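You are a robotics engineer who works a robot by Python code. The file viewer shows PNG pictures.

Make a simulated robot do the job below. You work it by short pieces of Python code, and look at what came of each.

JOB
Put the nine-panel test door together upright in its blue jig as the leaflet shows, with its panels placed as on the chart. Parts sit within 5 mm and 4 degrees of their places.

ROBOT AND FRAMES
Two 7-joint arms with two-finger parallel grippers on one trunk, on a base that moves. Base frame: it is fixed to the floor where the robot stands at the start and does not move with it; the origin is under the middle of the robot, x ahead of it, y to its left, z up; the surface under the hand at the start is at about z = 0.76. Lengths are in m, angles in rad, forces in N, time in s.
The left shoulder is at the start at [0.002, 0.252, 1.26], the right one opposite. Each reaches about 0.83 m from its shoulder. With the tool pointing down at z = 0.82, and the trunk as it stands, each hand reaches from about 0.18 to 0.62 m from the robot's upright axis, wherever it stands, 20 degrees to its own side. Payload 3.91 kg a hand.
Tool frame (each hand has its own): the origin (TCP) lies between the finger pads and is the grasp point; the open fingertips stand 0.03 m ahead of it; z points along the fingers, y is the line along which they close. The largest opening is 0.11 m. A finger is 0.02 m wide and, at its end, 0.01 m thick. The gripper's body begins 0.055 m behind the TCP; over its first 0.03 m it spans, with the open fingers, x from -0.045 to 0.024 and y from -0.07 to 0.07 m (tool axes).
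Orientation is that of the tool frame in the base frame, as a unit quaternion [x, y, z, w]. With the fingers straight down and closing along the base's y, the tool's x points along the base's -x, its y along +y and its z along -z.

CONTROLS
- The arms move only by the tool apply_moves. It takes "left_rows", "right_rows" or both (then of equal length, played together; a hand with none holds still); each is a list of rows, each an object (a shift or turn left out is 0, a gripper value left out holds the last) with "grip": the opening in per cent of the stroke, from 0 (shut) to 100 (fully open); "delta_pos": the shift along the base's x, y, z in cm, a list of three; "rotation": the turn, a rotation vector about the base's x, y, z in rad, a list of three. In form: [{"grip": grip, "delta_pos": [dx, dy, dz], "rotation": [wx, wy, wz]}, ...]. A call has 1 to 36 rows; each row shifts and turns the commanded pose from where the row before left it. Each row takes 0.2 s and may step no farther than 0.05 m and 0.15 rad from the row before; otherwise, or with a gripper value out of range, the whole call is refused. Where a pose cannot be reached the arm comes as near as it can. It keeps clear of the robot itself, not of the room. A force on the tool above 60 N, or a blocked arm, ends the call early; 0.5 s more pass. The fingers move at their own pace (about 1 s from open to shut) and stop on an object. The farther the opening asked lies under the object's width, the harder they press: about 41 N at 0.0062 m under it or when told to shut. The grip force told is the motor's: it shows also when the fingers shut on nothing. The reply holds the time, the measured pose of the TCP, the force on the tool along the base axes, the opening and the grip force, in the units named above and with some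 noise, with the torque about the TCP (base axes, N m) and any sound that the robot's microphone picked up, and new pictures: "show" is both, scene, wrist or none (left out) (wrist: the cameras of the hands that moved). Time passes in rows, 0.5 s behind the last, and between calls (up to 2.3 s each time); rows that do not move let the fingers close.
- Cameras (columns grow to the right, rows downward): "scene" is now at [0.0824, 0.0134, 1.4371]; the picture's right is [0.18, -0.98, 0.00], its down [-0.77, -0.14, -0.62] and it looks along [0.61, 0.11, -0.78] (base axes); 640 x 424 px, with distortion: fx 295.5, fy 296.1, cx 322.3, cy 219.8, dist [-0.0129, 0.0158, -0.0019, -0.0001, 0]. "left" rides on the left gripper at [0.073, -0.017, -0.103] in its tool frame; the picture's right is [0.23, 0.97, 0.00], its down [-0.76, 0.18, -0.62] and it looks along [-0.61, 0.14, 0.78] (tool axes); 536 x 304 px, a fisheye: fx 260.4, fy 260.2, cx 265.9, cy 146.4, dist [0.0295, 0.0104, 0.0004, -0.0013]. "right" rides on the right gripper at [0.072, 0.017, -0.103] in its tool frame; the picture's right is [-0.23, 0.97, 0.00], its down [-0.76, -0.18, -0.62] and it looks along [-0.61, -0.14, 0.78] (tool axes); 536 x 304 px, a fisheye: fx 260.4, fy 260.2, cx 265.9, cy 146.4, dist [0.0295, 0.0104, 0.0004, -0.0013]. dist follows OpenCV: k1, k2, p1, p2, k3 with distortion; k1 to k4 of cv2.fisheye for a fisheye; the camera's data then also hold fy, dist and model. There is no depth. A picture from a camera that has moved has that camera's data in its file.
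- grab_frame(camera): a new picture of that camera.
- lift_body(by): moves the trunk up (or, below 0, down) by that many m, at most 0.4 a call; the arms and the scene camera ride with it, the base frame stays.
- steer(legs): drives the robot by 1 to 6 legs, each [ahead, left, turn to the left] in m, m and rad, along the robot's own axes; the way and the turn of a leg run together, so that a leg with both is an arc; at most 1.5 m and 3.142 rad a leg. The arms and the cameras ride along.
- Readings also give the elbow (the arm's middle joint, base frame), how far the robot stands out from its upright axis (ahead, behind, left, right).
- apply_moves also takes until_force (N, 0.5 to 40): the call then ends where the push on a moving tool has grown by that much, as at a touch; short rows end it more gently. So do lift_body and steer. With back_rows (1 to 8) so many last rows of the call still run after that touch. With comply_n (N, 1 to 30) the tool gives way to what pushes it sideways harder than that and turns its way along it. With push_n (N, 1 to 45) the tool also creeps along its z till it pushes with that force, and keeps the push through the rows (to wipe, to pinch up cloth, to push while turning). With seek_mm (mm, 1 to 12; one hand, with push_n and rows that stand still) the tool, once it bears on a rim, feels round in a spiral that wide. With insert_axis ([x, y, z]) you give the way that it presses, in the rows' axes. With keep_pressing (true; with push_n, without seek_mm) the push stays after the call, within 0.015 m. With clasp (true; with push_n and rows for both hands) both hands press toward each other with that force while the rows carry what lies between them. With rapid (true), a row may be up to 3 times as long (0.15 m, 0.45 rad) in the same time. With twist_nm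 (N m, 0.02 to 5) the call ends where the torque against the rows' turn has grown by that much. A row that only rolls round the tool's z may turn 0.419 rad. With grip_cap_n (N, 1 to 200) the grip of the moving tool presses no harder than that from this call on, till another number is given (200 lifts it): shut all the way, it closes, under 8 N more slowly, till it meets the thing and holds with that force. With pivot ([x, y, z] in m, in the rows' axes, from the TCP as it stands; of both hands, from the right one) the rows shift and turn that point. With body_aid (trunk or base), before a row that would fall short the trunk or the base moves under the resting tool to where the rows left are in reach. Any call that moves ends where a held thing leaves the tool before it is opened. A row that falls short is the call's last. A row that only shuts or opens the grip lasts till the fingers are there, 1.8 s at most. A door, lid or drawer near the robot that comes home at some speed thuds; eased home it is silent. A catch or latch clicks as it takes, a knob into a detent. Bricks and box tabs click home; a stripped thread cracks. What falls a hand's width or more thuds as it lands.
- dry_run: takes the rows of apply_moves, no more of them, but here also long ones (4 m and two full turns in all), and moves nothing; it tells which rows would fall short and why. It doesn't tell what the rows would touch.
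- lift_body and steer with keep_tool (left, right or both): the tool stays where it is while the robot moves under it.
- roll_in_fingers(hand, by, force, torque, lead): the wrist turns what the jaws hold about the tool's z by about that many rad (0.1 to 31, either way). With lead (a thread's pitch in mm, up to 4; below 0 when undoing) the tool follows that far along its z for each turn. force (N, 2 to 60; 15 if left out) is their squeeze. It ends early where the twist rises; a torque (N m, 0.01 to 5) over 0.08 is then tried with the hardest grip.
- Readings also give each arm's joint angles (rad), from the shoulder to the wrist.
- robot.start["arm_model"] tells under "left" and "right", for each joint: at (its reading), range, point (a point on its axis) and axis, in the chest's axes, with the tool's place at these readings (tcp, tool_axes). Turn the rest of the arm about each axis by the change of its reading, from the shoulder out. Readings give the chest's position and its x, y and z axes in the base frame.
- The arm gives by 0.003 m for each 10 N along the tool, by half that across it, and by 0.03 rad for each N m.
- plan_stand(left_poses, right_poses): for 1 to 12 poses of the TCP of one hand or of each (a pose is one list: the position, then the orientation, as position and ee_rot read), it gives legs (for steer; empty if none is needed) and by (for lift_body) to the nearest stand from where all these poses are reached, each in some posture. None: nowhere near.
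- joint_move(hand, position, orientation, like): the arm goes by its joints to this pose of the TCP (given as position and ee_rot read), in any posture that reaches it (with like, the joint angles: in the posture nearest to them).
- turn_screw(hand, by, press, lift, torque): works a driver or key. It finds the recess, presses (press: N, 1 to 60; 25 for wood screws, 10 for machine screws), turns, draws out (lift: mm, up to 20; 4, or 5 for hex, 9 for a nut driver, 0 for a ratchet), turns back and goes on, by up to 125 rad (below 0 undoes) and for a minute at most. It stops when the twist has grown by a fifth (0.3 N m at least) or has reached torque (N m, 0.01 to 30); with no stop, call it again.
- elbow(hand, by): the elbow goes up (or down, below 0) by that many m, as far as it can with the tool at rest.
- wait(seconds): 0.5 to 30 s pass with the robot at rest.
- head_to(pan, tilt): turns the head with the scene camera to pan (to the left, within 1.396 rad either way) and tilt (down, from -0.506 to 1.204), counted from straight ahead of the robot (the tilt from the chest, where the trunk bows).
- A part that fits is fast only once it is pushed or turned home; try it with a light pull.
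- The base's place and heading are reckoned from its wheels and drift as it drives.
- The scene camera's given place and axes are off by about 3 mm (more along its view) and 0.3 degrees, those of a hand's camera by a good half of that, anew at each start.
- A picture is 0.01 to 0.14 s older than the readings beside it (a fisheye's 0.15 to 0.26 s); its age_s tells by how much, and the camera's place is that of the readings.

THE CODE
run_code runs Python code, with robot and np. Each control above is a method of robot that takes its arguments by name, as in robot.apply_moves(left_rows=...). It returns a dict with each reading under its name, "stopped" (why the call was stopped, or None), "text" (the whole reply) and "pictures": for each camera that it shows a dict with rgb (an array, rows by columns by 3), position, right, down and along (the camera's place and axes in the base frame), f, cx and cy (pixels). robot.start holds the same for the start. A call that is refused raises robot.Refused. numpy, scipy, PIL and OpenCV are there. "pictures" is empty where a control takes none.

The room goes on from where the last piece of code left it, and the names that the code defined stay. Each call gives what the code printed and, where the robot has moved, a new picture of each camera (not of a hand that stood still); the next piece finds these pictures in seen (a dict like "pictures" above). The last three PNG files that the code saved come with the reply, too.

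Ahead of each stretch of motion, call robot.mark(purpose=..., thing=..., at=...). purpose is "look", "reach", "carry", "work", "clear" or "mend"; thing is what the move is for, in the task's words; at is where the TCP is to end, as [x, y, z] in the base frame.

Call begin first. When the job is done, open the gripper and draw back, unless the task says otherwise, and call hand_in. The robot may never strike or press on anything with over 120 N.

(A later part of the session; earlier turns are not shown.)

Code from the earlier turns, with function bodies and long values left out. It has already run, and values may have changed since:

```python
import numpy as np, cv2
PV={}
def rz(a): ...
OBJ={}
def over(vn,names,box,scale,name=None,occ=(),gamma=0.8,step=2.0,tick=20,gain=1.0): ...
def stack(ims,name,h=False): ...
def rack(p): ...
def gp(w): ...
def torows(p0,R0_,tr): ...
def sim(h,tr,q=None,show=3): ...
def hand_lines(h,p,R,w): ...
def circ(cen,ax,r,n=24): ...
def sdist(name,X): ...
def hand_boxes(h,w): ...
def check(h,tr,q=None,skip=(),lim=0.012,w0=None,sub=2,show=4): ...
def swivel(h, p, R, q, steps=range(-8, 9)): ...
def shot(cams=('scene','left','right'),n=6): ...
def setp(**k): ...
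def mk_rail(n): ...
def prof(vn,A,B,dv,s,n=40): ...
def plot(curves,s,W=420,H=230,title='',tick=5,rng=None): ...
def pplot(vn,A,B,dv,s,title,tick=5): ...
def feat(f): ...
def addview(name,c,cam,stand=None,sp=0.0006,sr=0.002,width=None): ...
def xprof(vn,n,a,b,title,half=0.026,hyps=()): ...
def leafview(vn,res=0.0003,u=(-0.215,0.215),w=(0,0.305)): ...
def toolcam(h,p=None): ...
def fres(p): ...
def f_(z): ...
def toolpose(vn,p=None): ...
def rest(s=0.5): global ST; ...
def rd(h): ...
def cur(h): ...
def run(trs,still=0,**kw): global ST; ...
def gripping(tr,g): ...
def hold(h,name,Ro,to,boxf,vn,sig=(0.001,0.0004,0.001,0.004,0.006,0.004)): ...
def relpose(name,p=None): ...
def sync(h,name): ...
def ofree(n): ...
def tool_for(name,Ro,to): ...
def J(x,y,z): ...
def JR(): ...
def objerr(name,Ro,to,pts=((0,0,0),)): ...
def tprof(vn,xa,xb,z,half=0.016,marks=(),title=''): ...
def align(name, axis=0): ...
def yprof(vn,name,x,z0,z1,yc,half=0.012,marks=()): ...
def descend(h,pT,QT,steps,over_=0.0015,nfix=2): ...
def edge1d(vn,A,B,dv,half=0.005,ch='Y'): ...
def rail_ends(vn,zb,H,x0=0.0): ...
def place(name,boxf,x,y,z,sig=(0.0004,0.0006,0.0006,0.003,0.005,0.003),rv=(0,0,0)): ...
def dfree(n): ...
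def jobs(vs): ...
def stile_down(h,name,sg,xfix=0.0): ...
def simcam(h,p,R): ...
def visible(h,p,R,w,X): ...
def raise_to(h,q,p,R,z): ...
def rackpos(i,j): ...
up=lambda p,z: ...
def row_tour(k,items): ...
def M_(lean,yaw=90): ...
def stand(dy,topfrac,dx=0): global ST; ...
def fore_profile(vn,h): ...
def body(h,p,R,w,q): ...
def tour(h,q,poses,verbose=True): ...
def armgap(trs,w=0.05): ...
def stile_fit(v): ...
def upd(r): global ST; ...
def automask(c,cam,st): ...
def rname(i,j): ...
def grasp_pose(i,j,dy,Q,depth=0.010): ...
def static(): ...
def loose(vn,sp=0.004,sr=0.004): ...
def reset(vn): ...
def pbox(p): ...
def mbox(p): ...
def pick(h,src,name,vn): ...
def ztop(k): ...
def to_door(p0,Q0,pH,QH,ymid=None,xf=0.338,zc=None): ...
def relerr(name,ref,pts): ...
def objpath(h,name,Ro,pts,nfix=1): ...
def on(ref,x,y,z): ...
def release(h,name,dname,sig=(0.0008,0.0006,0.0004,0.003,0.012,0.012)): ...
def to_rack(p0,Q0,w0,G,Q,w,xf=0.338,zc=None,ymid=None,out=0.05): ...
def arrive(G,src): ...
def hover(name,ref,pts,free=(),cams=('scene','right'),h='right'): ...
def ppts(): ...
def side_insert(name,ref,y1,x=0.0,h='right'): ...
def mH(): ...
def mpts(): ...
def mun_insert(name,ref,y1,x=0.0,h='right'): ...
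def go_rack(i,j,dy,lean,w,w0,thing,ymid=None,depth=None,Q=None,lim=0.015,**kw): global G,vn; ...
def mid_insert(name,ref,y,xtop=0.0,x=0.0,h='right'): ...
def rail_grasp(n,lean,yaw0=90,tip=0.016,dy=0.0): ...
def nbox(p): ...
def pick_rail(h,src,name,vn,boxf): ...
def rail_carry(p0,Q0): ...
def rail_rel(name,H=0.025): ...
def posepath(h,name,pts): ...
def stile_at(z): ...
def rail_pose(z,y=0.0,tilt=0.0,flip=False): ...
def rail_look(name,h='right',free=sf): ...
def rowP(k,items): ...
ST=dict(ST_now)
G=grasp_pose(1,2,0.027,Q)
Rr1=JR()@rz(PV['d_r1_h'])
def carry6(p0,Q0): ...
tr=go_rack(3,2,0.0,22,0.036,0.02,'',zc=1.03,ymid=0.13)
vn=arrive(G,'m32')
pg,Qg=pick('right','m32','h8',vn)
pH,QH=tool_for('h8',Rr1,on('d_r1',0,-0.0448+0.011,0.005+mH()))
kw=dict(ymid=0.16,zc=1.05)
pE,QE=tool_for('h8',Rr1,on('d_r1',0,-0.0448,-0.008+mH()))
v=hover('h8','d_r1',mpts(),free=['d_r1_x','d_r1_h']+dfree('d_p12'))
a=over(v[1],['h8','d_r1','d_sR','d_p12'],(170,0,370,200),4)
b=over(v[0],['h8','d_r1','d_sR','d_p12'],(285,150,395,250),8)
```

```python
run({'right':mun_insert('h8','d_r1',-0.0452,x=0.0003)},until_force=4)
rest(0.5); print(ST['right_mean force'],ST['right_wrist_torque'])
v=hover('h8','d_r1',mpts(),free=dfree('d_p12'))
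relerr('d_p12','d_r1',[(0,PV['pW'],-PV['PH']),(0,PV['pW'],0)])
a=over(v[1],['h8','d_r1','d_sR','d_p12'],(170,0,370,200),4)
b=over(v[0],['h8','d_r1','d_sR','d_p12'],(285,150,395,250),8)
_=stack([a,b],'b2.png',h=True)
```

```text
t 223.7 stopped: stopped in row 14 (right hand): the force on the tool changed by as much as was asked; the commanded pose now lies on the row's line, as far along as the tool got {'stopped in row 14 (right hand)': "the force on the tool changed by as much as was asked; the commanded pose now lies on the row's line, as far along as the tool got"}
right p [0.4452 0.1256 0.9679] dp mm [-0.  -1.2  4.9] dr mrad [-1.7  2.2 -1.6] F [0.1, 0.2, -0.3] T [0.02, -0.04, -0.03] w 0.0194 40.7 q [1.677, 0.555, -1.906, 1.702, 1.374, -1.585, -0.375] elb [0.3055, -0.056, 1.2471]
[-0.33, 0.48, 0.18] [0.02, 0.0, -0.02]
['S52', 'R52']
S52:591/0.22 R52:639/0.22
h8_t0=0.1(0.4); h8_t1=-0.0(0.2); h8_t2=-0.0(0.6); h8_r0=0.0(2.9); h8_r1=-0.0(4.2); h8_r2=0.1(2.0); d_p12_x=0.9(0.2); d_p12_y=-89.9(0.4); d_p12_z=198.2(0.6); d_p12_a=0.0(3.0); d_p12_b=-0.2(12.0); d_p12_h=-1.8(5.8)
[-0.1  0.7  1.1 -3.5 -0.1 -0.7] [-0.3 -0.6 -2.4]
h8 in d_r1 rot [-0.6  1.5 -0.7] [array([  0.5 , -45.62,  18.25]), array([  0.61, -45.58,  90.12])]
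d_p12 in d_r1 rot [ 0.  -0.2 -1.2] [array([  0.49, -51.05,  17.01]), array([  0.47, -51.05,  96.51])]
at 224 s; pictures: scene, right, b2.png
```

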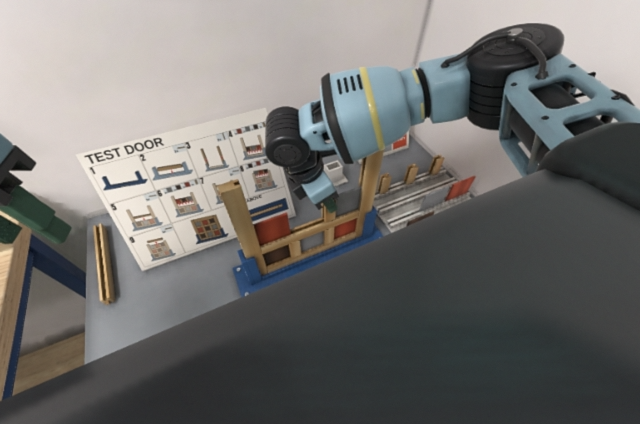

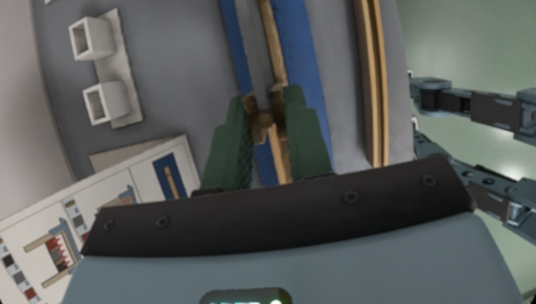

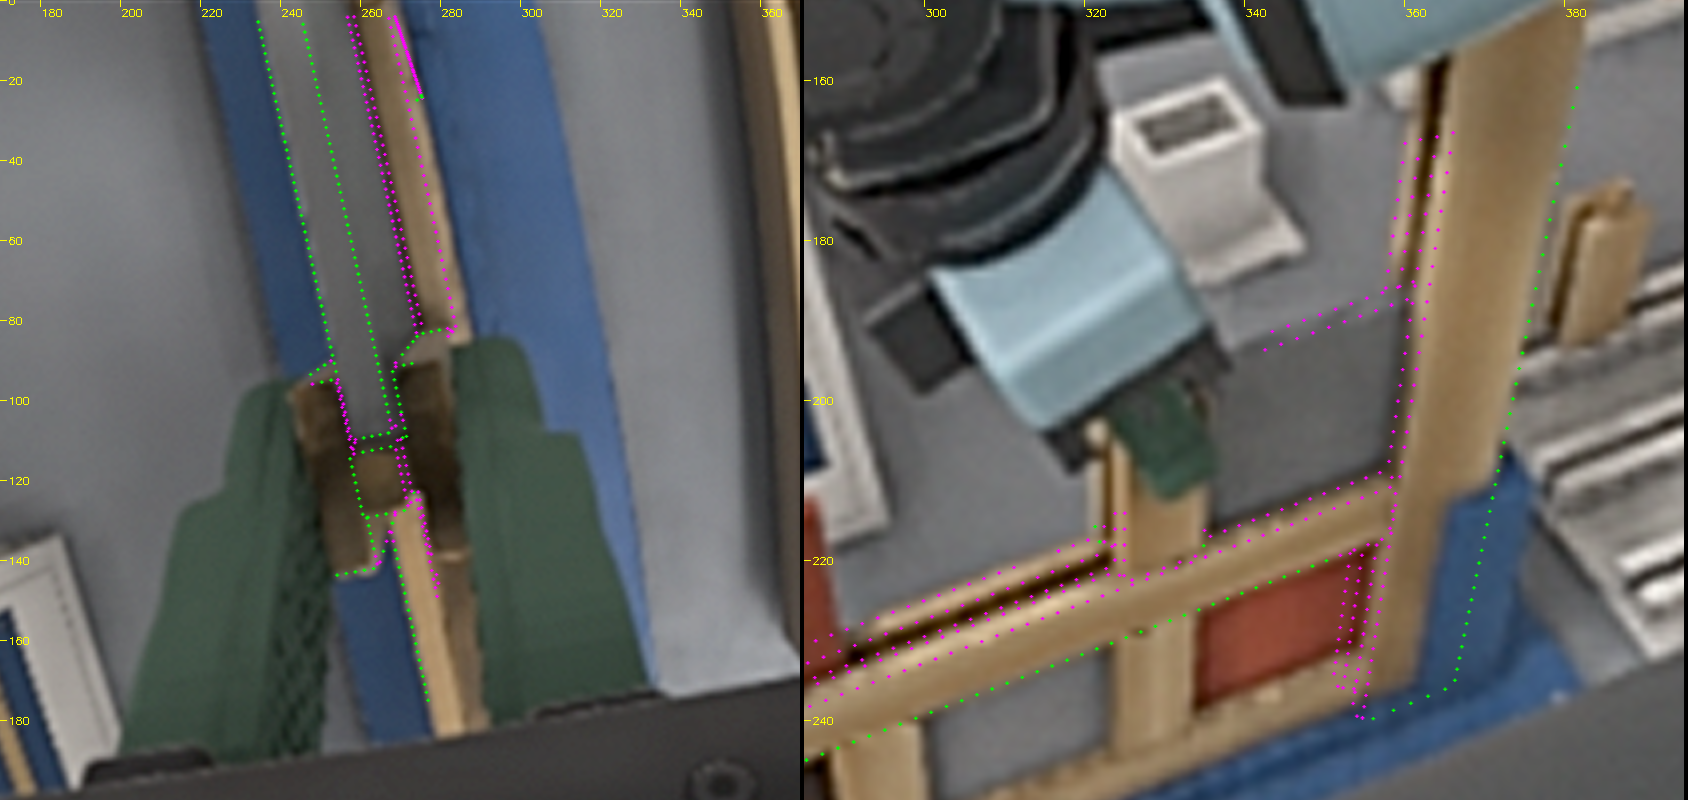

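```python
release('right','h8','d_m11'); PV['d_m11_z']=0.1912
tr=go_rack(4,0,0.0,0,0.036,0.036,'',zc=1.03,ymid=0.14)
o=sim('right',tr,show=4)
print(robot.dry_run(right_rows=torows(*cur('right'),tr))['text'][:600])
```

```text
d_m11 [  1.1 -45.6 191.8]
right 21 rows; near: {'finger-d_p12': '14@2', 'finger-d_m11': '7@2', 'body-d_sR': '25@11', 'finger-m40': '8@19'} maxerr 0.0000
3 tcp [0.418 0.134 1.02 ] q [ 1.76  0.6  -1.86  1.85  1.45 -1.68 -0.3 ] elb [ 0.299 -0.069  1.275] err 0.0000
7 tcp [0.338 0.076 1.021] q [ 1.78  0.93 -1.87  2.22  1.41 -1.61 -0.26] elb [ 0.23  -0.156  1.273] err 0.0000
11 tcp [ 0.353 -0.056  0.996] q [ 1.76  1.36 -1.89  2.05  1.47 -1.34 -0.86] elb [ 0.106 -0.227  1.258] err 0.0000
15 tcp [ 0.474 -0.099  0.949] q [ 1.65  1.05 -1.89  1.44  1.6  -1.22 -1.17] elb [ 0.196 -0.182  1.244] err 0.0000
19 tcp [ 0.547 -0.116  0.865] q [ 1.43  0.71 -1.84  0.77  1.75 -1.12 -1.51] elb [ 0.267 -0.102  1.183] err 0.0000
20 tcp [ 0.547 -0.116  0.852] q [ 1.4   0.69 -1.83  0.72  1.76 -1.11 -1.53] elb [ 0.269 -0.095  1.174] err 0.0000
every row is in reach
at 224 s; pictures: scene
```

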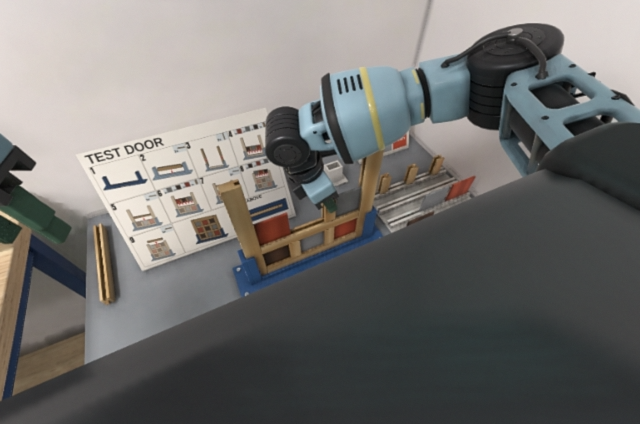

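```python
robot.mark(purpose='reach',thing='muntin',at=[float(a) for a in G])
run({'right':tr},still=4)
vn=arrive(G,'m40')
_=over(vn,['m40','m41','rack'],(150,0,400,220),4,'b3.png')
pg,Qg=pick('right','m40','h9',vn)
pH,QH=tool_for('h9',Rr1,on('d_r1',0,0.0448-0.011,0.005+mH())); print(pH)
kw=dict(ymid=0.16,zc=1.06,xf=0.33)
_=check('right',to_door(pg,Qg,pH,QH,**kw),lim=0.035,w0=0.02,show=3)
pE,QE=tool_for('h9',Rr1,on('d_r1',0,0.0448,-0.008+mH()))
```

```text
t 230.1 stopped: None {'left_mean force': [0.06, -0.16, 0.09], 'right_mean force': [-0.27, 0.07, -0.1]}
right p [ 0.5484 -0.1164  0.8547] dp mm [ 1.1 -0.2  2.8] dr mrad [-1.4 -1.4  2.6] F [-0.5, -0.7, -0.4] T [0.01, 0.01, 0.01] w 0.0364 0.1 q [1.388, 0.693, -1.801, 0.731, 1.733, -1.117, -1.531] elb [0.2693, -0.0965, 1.173]
['R53']
R53:798/0.20
m40_dy=0.1(0.3); m40_b=0.1(1.6)
[-0.7 -0.5 -0.2 -1.   1.3 -1.1] [ 0.4 -0.2  1.8]
top in tool mm [-0.   0.4  9.8]
[0.4457 0.1981 0.9824]
2 tcp [ 0.547 -0.116  0.93 ] q [ 1.55  0.81 -1.82  0.95  1.69 -1.23 -1.43] elb [ 0.255 -0.127  1.219] err 0.0000
5 tcp [ 0.483 -0.105  0.993] q [ 1.71  1.06 -1.85  1.43  1.61 -1.32 -1.19] elb [ 0.195 -0.184  1.257] err 0.0000
8 tcp [ 0.383 -0.086  1.03 ] q [ 1.82  1.34 -1.85  1.91  1.55 -1.42 -0.99] elb [ 0.112 -0.225  1.267] err 0.0000
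11 tcp [ 0.33  -0.026  1.052] q [ 1.86  1.38 -1.83  2.2   1.55 -1.49 -0.74] elb [ 0.1   -0.229  1.27 ] err 0.0000
14 tcp [0.33  0.082 1.057] q [ 1.85  1.09 -1.81  2.27  1.57 -1.46 -0.38] elb [ 0.187 -0.188  1.283] err 0.0000
17 tcp [0.362 0.167 1.054] q [ 1.82  0.78 -1.78  2.12  1.59 -1.43 -0.23] elb [ 0.262 -0.121  1.288] err 0.0000
20 tcp [0.444 0.198 1.021] q [ 1.74  0.59 -1.79  1.76  1.58 -1.38 -0.39] elb [ 0.299 -0.068  1.27 ] err 0.0000
22 tcp [0.446 0.198 0.982] q [ 1.68  0.57 -1.82  1.73  1.52 -1.32 -0.39] elb [ 0.302 -0.063  1.251] err 0.0000
right 23 rows; near: {'held-room': '18@0', 'held-rack': '0@0', 'held-d_p10': '4@21', 'finger-d_p10': '10@21', 'held-d_r1': '5@22', 'held-d_p00': '27@22', 'held-d_m00': '23@22', 'held-d_p01': '24@22'} maxerr 0.0000
at 230 s; pictures: scene, right, b3.png
```

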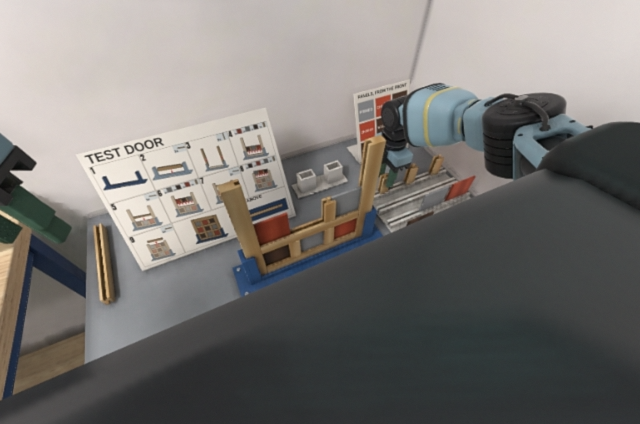

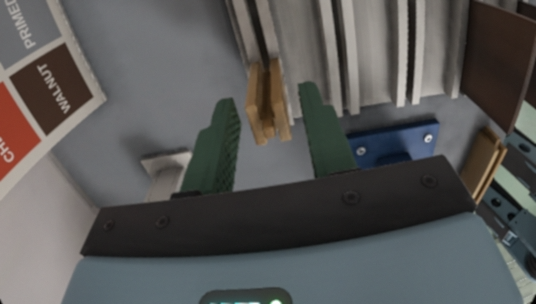

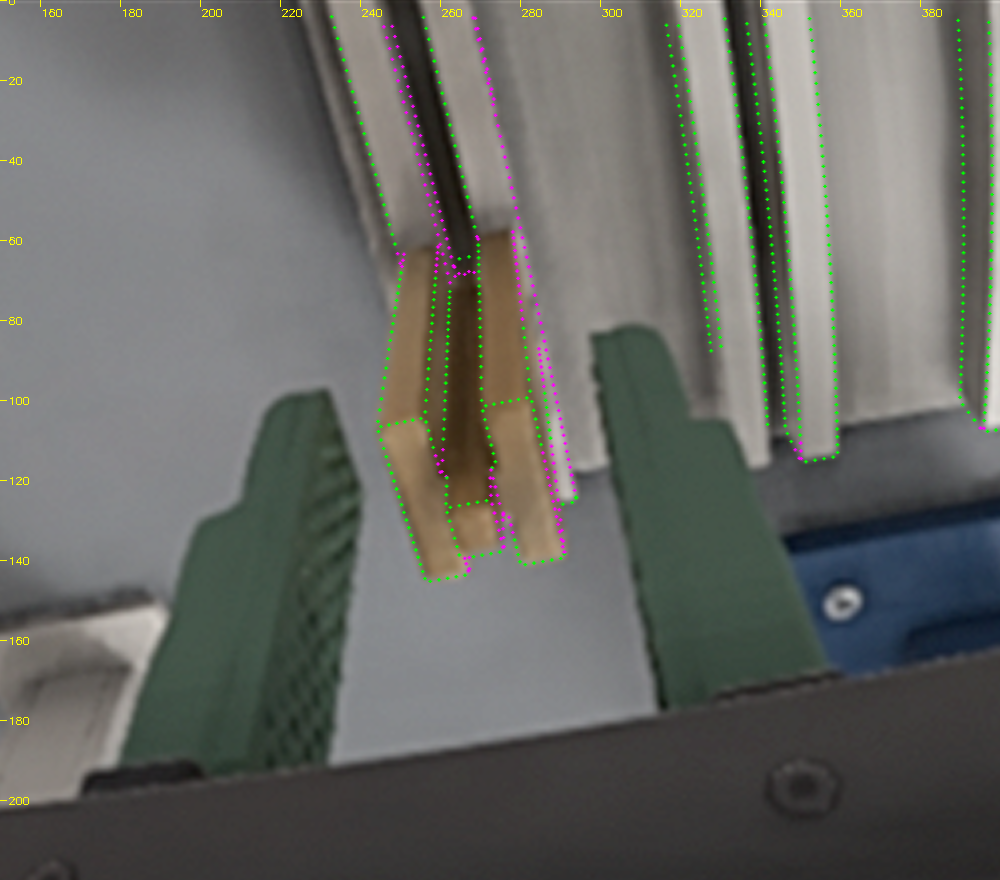

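```python
pH,QH=tool_for('h9',Rr1,on('d_r1',0,0.0448-0.0125,0.005+mH()))
r=run({'right':[(pg,Qg,gp(0.03)),(pg,Qg,0)]})
assert 0.017<ST['right_gripper_width']<0.022
robot.mark(purpose='carry',thing='muntin',at=[float(a) for a in pE])
run({'right':to_door(*cur('right'),pH,QH,**kw)},still=4)
v=hover('h9','d_r1',mpts(),free=['d_r1_x','d_r1_h']+dfree('d_p10')+dfree('d_m11'))
relerr('d_p10','d_r1',[(0,-PV['pW'],-PV['PH']),(0,-PV['pW'],0)]); relerr('d_m11','d_r1',mpts())
a=over(v[1],['h9','d_r1','d_sL','d_p10','d_m11'],(170,0,370,200),4)
b=over(v[0],['h9','d_r1','d_sL','d_p10','d_m11'],(235,160,345,260),8)
_=stack([a,b],'b1.png',h=True)
```

```text
t 231.3 stopped: None {}
right p [ 0.5483 -0.1165  0.8547] dp mm [ 1.  -0.2  1. ] dr mrad [ 2.2 -0.4 -2.3] F [-0.9, -0.1, -0.1] T [0.0, 0.03, 0.05] w 0.0193 41.0 q [1.388, 0.693, -1.801, 0.733, 1.733, -1.117, -1.529] elb [0.2692, -0.0955, 1.1738]
t 236.8 stopped: None {'left_mean force': [0.01, -0.24, -0.45], 'right_mean force': [-0.01, 0.07, -0.12]}
right p [0.4447 0.1947 0.9818] dp mm [-1.  -1.9 -0.6] dr mrad [ 2.2  1.4 -4.5] F [-0.7, 0.0, -0.5] T [-0.05, 0.01, 0.0] w 0.0193 40.8 q [1.689, 0.581, -1.838, 1.735, 1.525, -1.309, -0.391] elb [0.3002, -0.0655, 1.2515]
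['S54', 'R54']
S54:614/0.21 R54:334/0.22
h9_t0=0.2(0.4); h9_t1=0.0(0.1); h9_t2=0.1(0.6); h9_r0=-0.4(2.5); h9_r1=0.7(4.2); h9_r2=-0.0(2.0); d_r1_x=0.5(0.2); d_r1_h=-0.3(2.5); d_p10_x=0.6(0.4); d_p10_y=89.2(0.6); d_p10_z=198.9(0.4); d_p10_a=0.0(3.0); d_p10_b=0.4(11.9); d_p10_h=-1.8(10.1); d_m11_x=1.0(0.6); d_m11_y=-45.6(0.5); d_m11_z=191.8(0.4); d_m11_a=-0.1(3.0); d_m11_b=0.5(11.7); d_m11_h=-0.7(12.0)
[ 0.   0.3  0.7 -2.2 -0.3 -0.4] [ 1.3  0.7 -0.3]
h9 in d_r1 rot [ 2.6  0.5 -4.2] [array([ 0.36, 31.03, 29.02]), array([  0.4 ,  30.84, 100.89])]
d_p10 in d_r1 rot [ 0.   0.4 -1.5] [array([-0.1 , 50.4 , 17.76]), array([-0.06, 50.4 , 97.26])]
d_m11 in d_r1 rot [-0.1  0.5 -0.5] [array([  0.47, -45.63,  18.24]), array([  0.51, -45.62,  90.11])]
at 237 s; pictures: scene, right, b1.png
```

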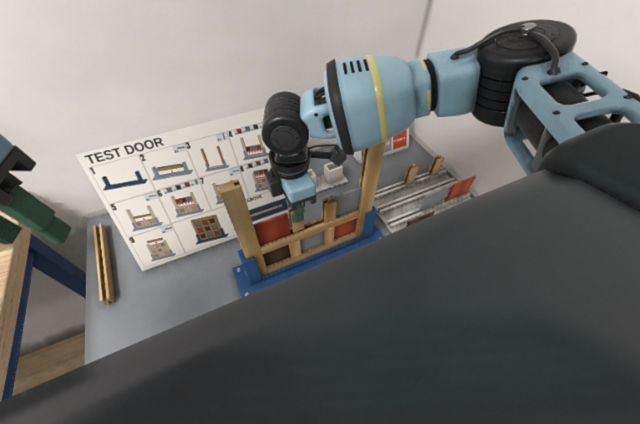

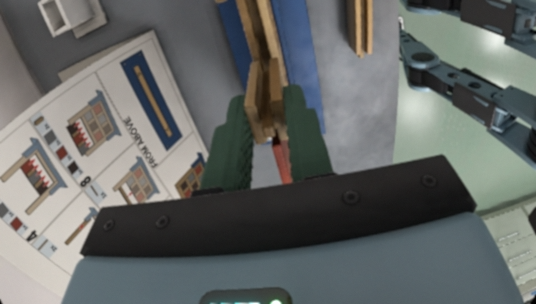

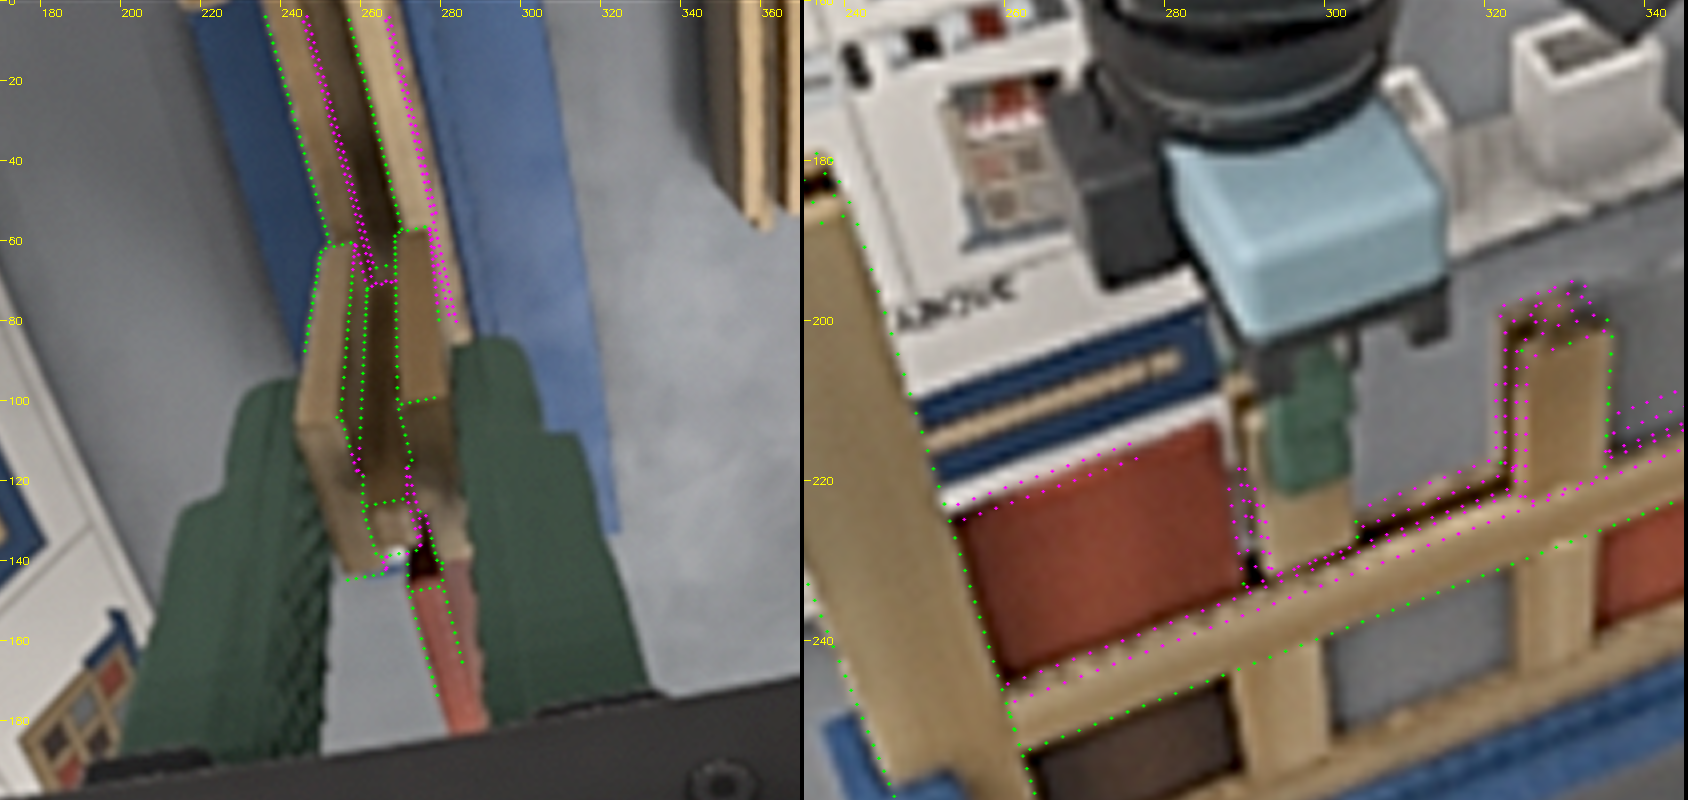

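```python
run({'right':mun_insert('h9','d_r1',0.0448,x=0.0)},until_force=4)
rest(0.5); print(ST['right_mean force'],ST['right_wrist_torque'])
v=hover('h9','d_r1',mpts(),free=dfree('d_p10'))
relerr('d_p10','d_r1',[(0,-PV['pW'],-PV['PH']),(0,-PV['pW'],0)])
a=over(v[1],['h9','d_r1','d_sL','d_p10','d_m11'],(170,0,370,200),4)
b=over(v[0],['h9','d_r1','d_sL','d_p10','d_m11'],(235,160,345,260),8)
_=stack([a,b],'b2.png',h=True)
```

```text
t 240.2 stopped: stopped in row 15 (right hand): the force on the tool changed by as much as was asked; the commanded pose now lies on the row's line, as far along as the tool got {'stopped in row 15 (right hand)': "the force on the tool changed by as much as was asked; the commanded pose now lies on the row's line, as far along as the tool got"}
right p [0.4439 0.2113 0.9697] dp mm [-1.8  2.   4.2] dr mrad [ 1.5 -1.1  2.9] F [-0.5, 0.3, 0.2] T [-0.01, -0.01, -0.02] w 0.0193 41.2 q [1.663, 0.541, -1.836, 1.714, 1.506, -1.3, -0.374] elb [0.3064, -0.0496, 1.2454]
[-0.12, 0.26, -0.11] [0.0, -0.03, 0.02]
['S55', 'R55']
S55:610/0.22 R55:303/0.20
h9_t0=0.3(0.4); h9_t1=-0.0(0.1); h9_t2=0.1(0.6); h9_r0=0.2(2.5); h9_r1=0.9(4.1); h9_r2=-0.1(2.0); d_p10_x=-0.0(0.3); d_p10_y=89.2(0.6); d_p10_z=198.9(0.4); d_p10_a=-0.0(3.0); d_p10_b=0.4(12.0); d_p10_h=-3.1(9.6)
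[ 0.4 -0.   0.8 -1.5  0.8  0.7] [0.6 0.1 0.4]
h9 in d_r1 rot [0.7 1.2 4.4] [array([-0.53, 45.27, 18.6 ]), array([-0.44, 45.22, 90.47])]
d_p10 in d_r1 rot [-0.   0.4 -2.9] [array([-0.74, 50.37, 17.72]), array([-0.7 , 50.38, 97.22])]
at 241 s; pictures: scene, right, b2.png
```

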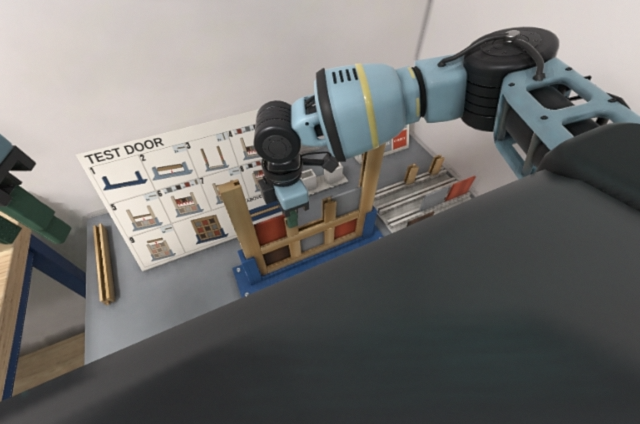

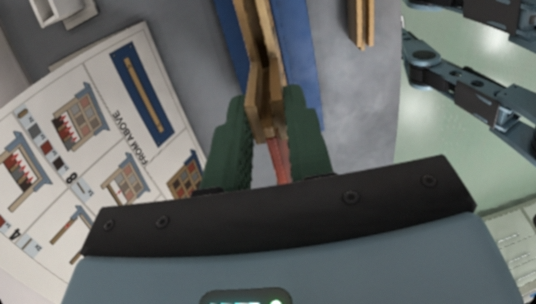

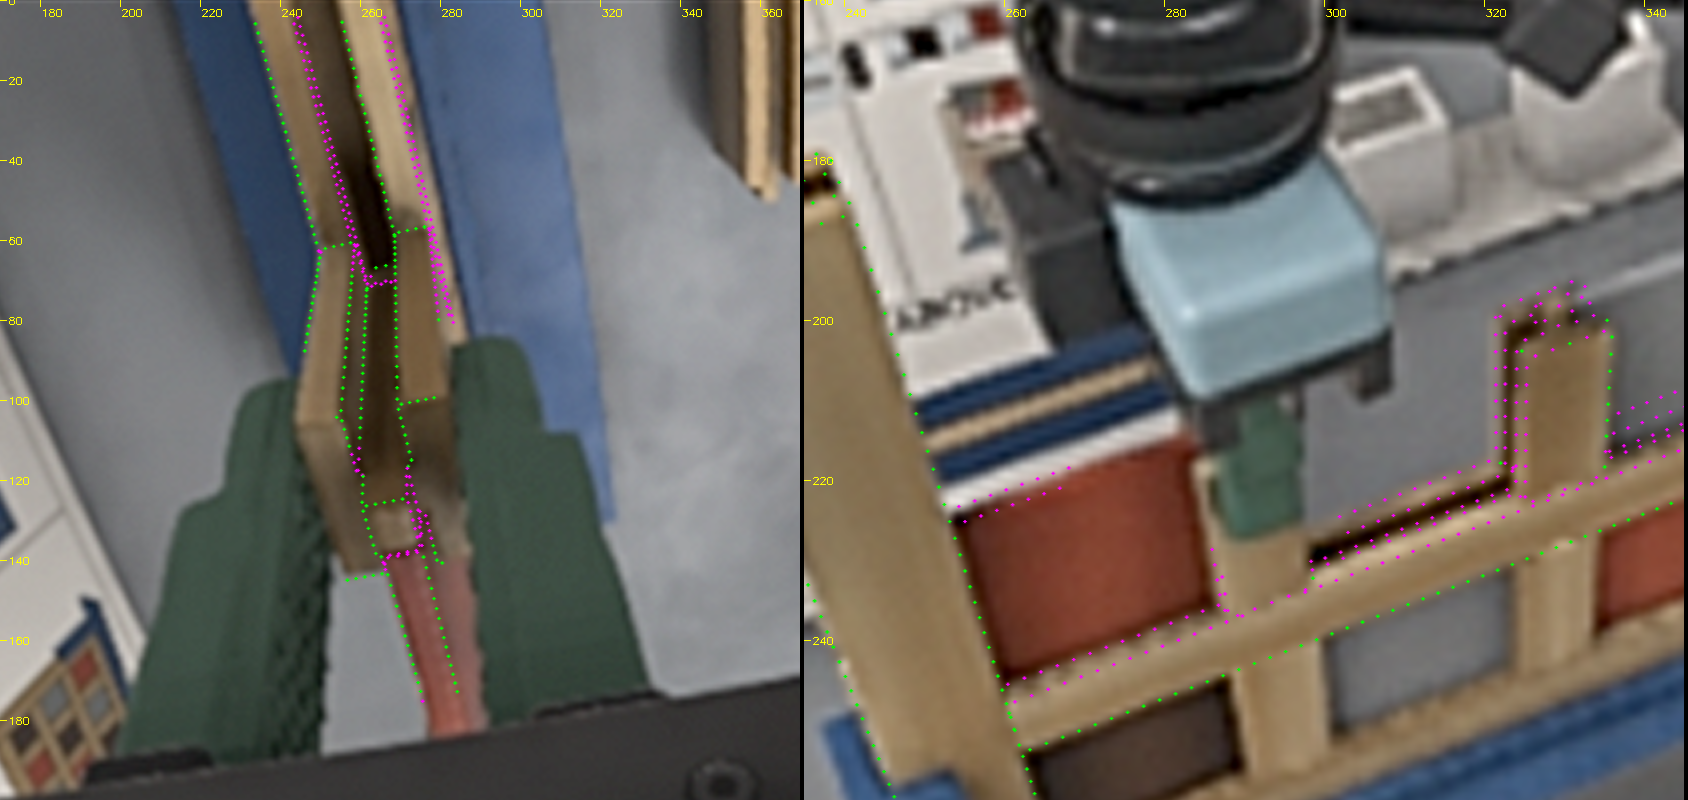

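```python
release('right','h9','d_m10'); PV['d_m10_z']=0.1912
tr=go_rack(0,0,0.015,8,0.022,0.036,'',zc=1.03,ymid=0.16,xf=0.326)
```

```text
d_m10 [  0.1  45.2 192.1]
right 18 rows; near: {'finger-d_p10': '15@2', 'finger-d_m10': '8@0', 'finger-p00': '8@16', 'finger-p10': '24@17'} maxerr 0.0000
at 241 s; pictures: none, as the robot has not moved
```

```python
robot.mark(purpose='reach',thing='walnut panel',at=[float(a) for a in G])
run({'right':tr},still=4)
vn=arrive(G,'p00')
_=over(vn,['p00','p10','p21','rack'],(150,0,400,220),4,'b3.png')
pg,Qg=pick('right','p00','h10',vn)
pH,QH=tool_for('h10',Rr1,on('d_r1',0,-0.0002,0.078+PV['PH'])); print(pH)
kw=dict(ymid=0.15,zc=1.105,xf=0.33)
_=check('right',to_door(pg,Qg,pH,QH,**kw),lim=0.035,w0=0.005,show=3)
pE,QE=tool_for('h10',Rr1,on('d_r1',0,0,-0.008+PV['PH']))
```

```text
t 246.1 stopped: None {'left_mean force': [-0.06, 0.1, 0.06], 'right_mean force': [0.18, 0.19, 0.11]}
right p [ 0.3253 -0.0967  0.856 ] dp mm [-2.   0.2  0.2] dr mrad [-3.4 -2.2 -2.9] F [0.1, -0.3, 0.7] T [0.02, -0.02, 0.02] w 0.022 0.0 q [1.562, 1.279, -2.117, 1.92, 1.143, -1.059, -0.738] elb [0.1258, -0.219, 1.2271]
['R56']
R56:1049/0.23
p00_dy=0.6(0.5); p00_b=-0.5(1.3)
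[ 0.4  0.1  1.4 -1.6  3.1 -2.1] [-1.4  0.2  0.7]
top in tool mm [15.7 -1.4 12.8]
[0.4455 0.1814 1.0637]
2 tcp [ 0.327 -0.097  0.933] q [ 1.72  1.39 -2.05  2.05  1.24 -1.26 -0.81] elb [ 0.096 -0.23   1.248] err 0.0000
5 tcp [ 0.327 -0.075  1.039] q [ 1.91  1.43 -1.91  2.17  1.42 -1.55 -0.81] elb [ 0.084 -0.233  1.266] err 0.0000
8 tcp [ 0.328 -0.006  1.097] q [ 2.    1.27 -1.82  2.25  1.59 -1.66 -0.59] elb [ 0.131 -0.217  1.29 ] err 0.0000
11 tcp [0.33  0.103 1.103] q [ 1.98  0.94 -1.79  2.26  1.67 -1.61 -0.26] elb [ 0.221 -0.158  1.315] err 0.0000
14 tcp [0.39  0.166 1.112] q [ 1.96  0.68 -1.76  1.99  1.71 -1.61 -0.27] elb [ 0.277 -0.093  1.326] err 0.0000
17 tcp [0.446 0.181 1.076] q [ 1.88  0.57 -1.79  1.76  1.65 -1.55 -0.38] elb [ 0.3   -0.061  1.306] err 0.0000
18 tcp [0.446 0.181 1.064] q [ 1.86  0.57 -1.8   1.76  1.62 -1.53 -0.38] elb [ 0.302 -0.06   1.3  ] err 0.0000
right 19 rows; near: {'held-room': '12@0', 'held-rack': '0@0', 'finger-p10': '34@0', 'held-d_p10': '13@18', 'held-d_p12': '14@18', 'held-d_m11': '6@18', 'held-d_m10': '6@18'} maxerr 0.0000
at 246 s; pictures: scene, right, b3.png
```

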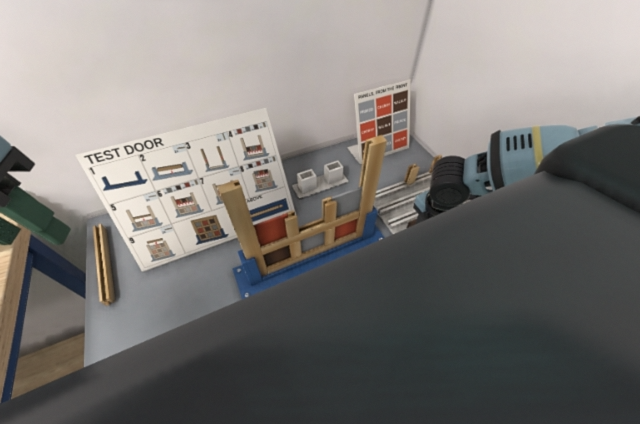

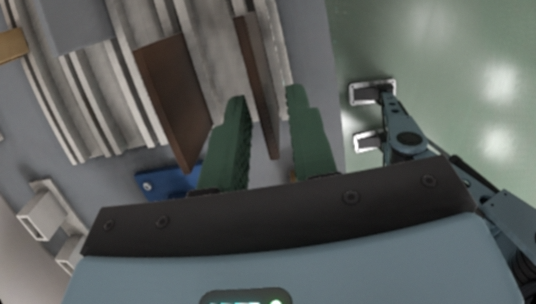

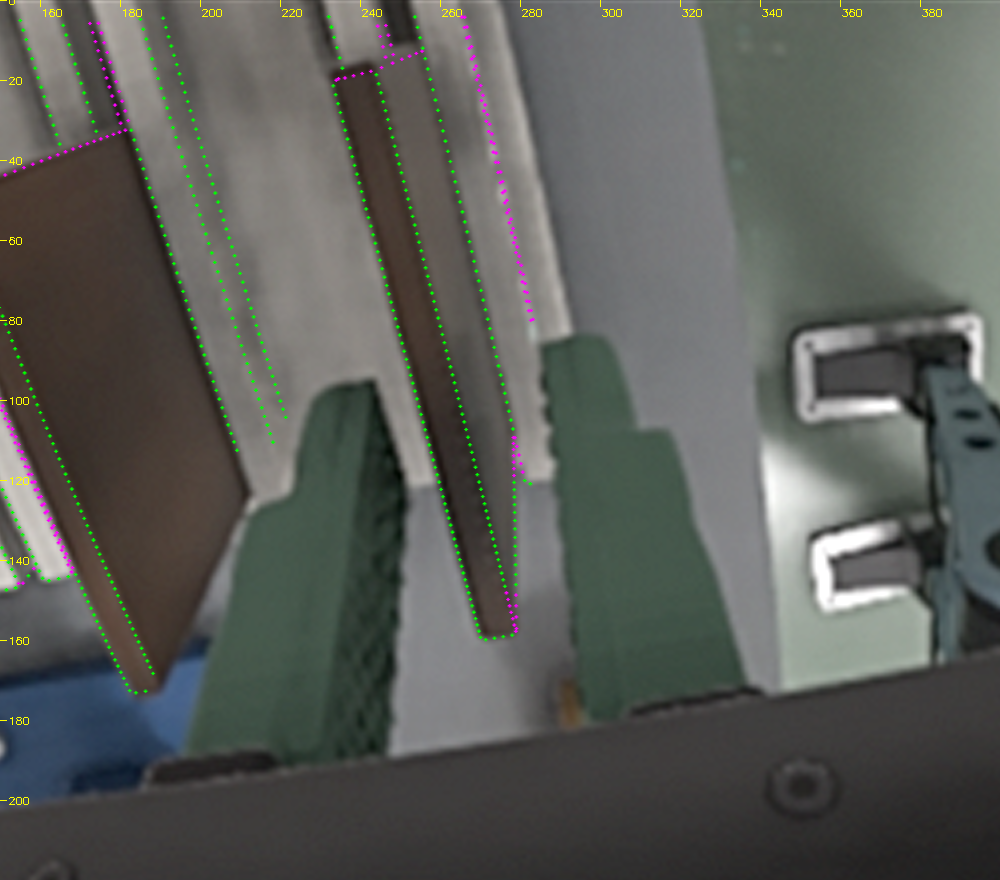

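```python
r=run({'right':[(pg,Qg,gp(0.016)),(pg,Qg,0)]})
assert 0.003<ST['right_gripper_width']<0.007
robot.mark(purpose='carry',thing='walnut panel',at=[float(a) for a in pE])
run({'right':to_door(*cur('right'),pH,QH,**kw)},still=4)
v=hover('h10','d_r1',ppts(),free=['d_m10_y','d_m10_x','d_m11_y','d_m11_x'])
for n in ['d_m10','d_m11']: relerr(n,'d_r1',[(0,0,0)])
row1=['d_r1','d_m10','d_m11','d_p10','d_p12']
a=over(v[1],['h10']+row1,(170,0,370,200),4)
b=over(v[0],['h10']+row1,(250,140,380,240),8)
_=stack([a,b],'b1.png',h=True)
```

```text
t 246.8 stopped: None {}
right p [ 0.3281 -0.0959  0.8578] dp mm [0.8 0.8 1.3] dr mrad [-2.1  1.4 -1.5] F [-0.4, -0.1, -0.2] T [0.06, 0.05, 0.0] w 0.0047 41.1 q [1.564, 1.274, -2.115, 1.915, 1.15, -1.063, -0.744] elb [0.1275, -0.2187, 1.2274]
t 251.5 stopped: None {'left_mean force': [0.09, 0.24, 0.0], 'right_mean force': [-0.04, -0.24, 0.02]}
right p [0.4454 0.1799 1.0638] dp mm [-0.1 -1.5  0.1] dr mrad [-2.1 -2.2 -1.6] F [0.4, -0.3, -0.4] T [0.04, 0.01, 0.01] w 0.0047 41.0 q [1.841, 0.571, -1.794, 1.761, 1.614, -1.539, -0.379] elb [0.2972, -0.0611, 1.2972]
['S57', 'R57']
S57:661/0.23 R57:242/0.15
h10_t0=0.2(0.6); h10_t1=0.3(0.1); h10_t2=0.1(0.6); h10_r0=-0.3(2.7); h10_r1=-0.0(4.8); h10_r2=1.3(1.9); d_m10_y=45.4(0.5); d_m10_x=0.2(0.6); d_m11_y=-45.5(0.5); d_m11_x=1.1(0.4)
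[ 0.1  0.1 -0.1 -1.4  0.7  0.1] [0.8 0.5 0.6]
h10 in d_r1 rot [-0.1 -3.1 -4.5] [array([  0.45, -40.24, 103.64]), array([  0.8 ,  37.46, 103.63]), array([  0.38,  -1.38, 183.14])]
d_m10 in d_r1 rot [0.  0.  4.4] [array([-0.37, 45.37, 89.56])]
d_m11 in d_r1 rot [-0.1  0.5 -0.5] [array([  0.54, -45.46,  90.11])]
at 252 s; pictures: scene, right, b1.png
```

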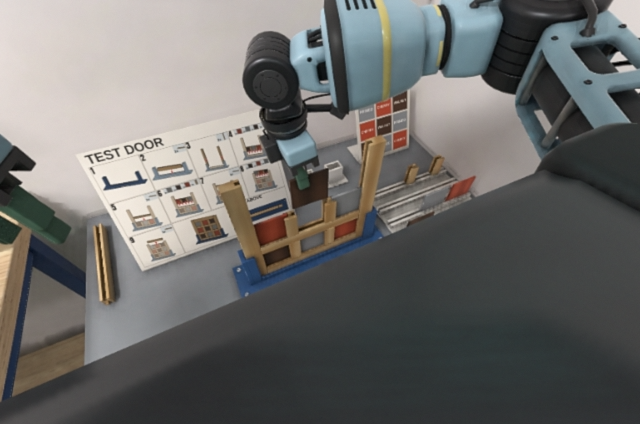

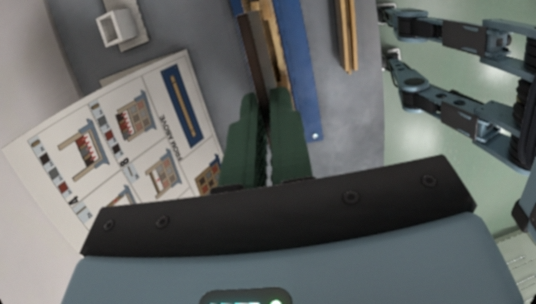

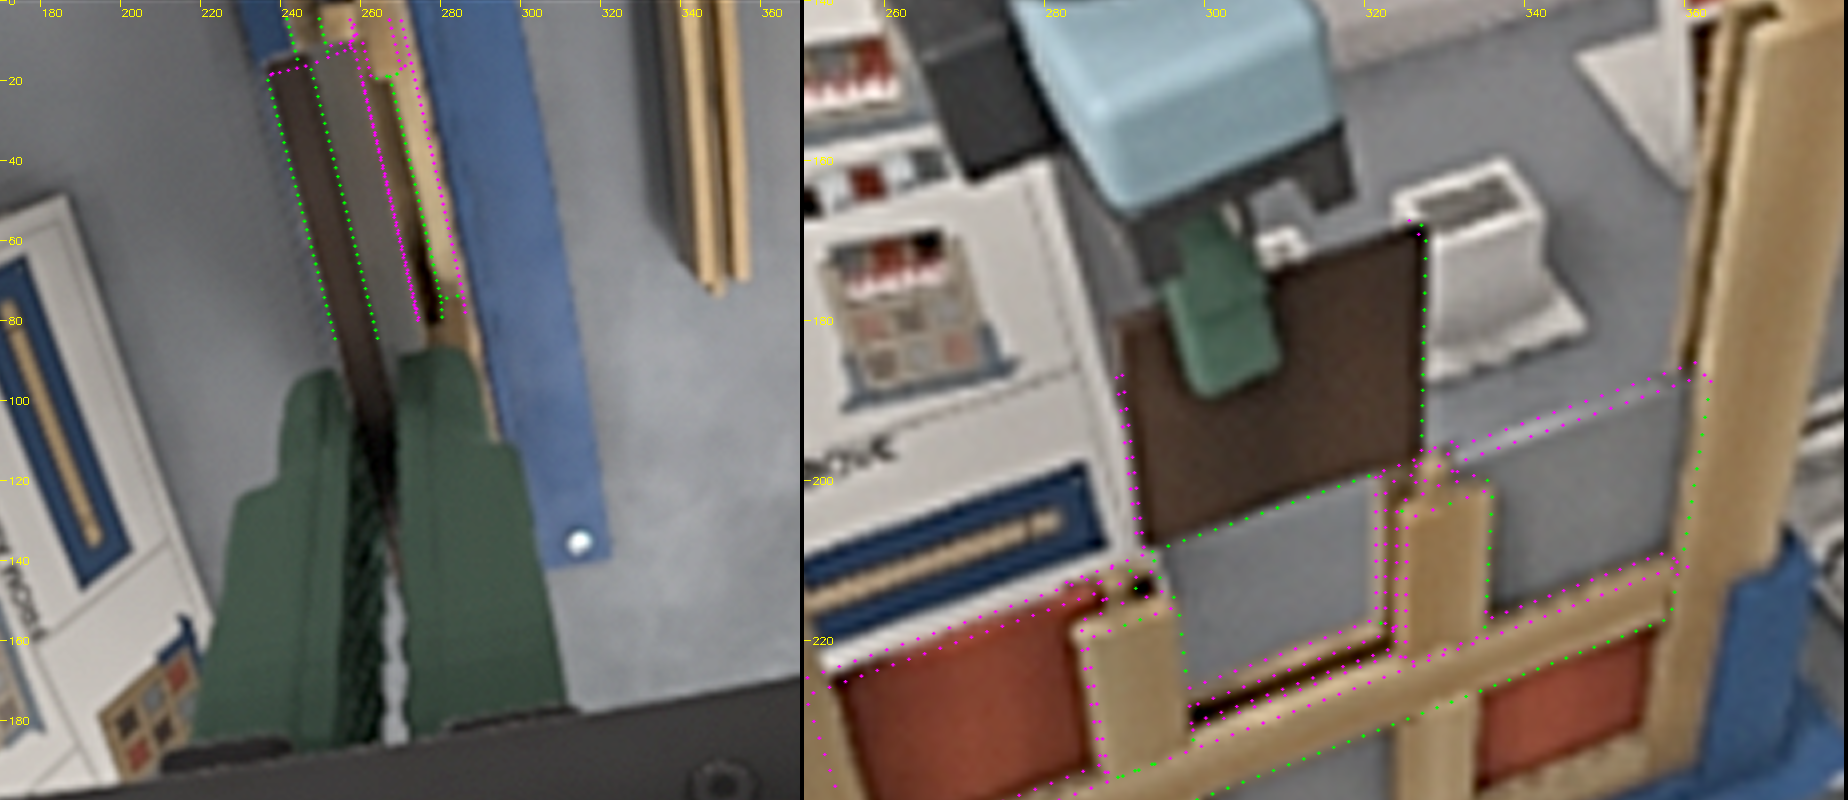

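```python
def mid_insert(name,ref,y,xtop=0.0,x=0.0,yaw=0.0,h='right'):
    R,t,_=OBJ[name](PV); Rr,tr_,_=OBJ[ref](PV); H=PV['PH']
    Ro=(Rr if (Rr.T@R)[0,0]>0 else Rr@rz(np.pi))@rz(yaw)
    return objpath(h,name,Ro,[(on(ref,xtop,y,H+0.073),2.0),(on(ref,xtop,y,H+0.060),3.0),(on(ref,x,y,H+0.003),5.0),(on(ref,x,y,H-0.005),2.7),(on(ref,x,y,H-0.0125),1.5)])
tr=mid_insert('h10','d_r1',0.0002,0.0,0.0,0.005); print(len(tr))
run({'right':tr},until_force=4)
rest(0.5); print(ST['right_mean force'],ST['right_wrist_torque'])
v=hover('h10','d_r1',ppts())
a=over(v[1],['h10']+row1,(170,0,370,200),4)
b=over(v[0],['h10']+row1,(250,140,380,240),8)
_=stack([a,b],'b2.png',h=True)
```

```text
28
t 257.5 stopped: stopped in row 28 (right hand): the force on the tool changed by as much as was asked; the commanded pose now lies on the row's line, as far along as the tool got {'stopped in row 28 (right hand)': "the force on the tool changed by as much as was asked; the commanded pose now lies on the row's line, as far along as the tool got"}
right p [0.4447 0.1825 0.9789] dp mm [-1.   0.5  5.7] dr mrad [-0.7 -0.1 -0.6] F [-0.3, 0.9, 0.1] T [0.0, 0.03, -0.01] w 0.0047 40.9 q [1.703, 0.538, -1.871, 1.717, 1.482, -1.41, -0.365] elb [0.3097, -0.0524, 1.2537]
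[-0.5, -0.1, -0.18] [0.0, 0.03, 0.0]
['S58', 'R58']
S58:604/0.21 R58:406/0.19
h10_t0=-0.1(0.7); h10_t1=0.3(0.1); h10_t2=0.5(0.6); h10_r0=-1.1(2.9); h10_r1=-1.0(5.0); h10_r2=1.1(1.9)
[-0.4  0.2  0.4 -2.6 -1.1  1. ] [ 0.7  0.4 -0.8]
h10 in d_r1 rot [ 1.3 -2.8  3.8] [array([  0.03, -37.48,  16.84]), array([-0.27, 40.22, 16.94]), array([-0.34,  1.27, 96.39])]
at 258 s; pictures: scene, right, b2.png
```

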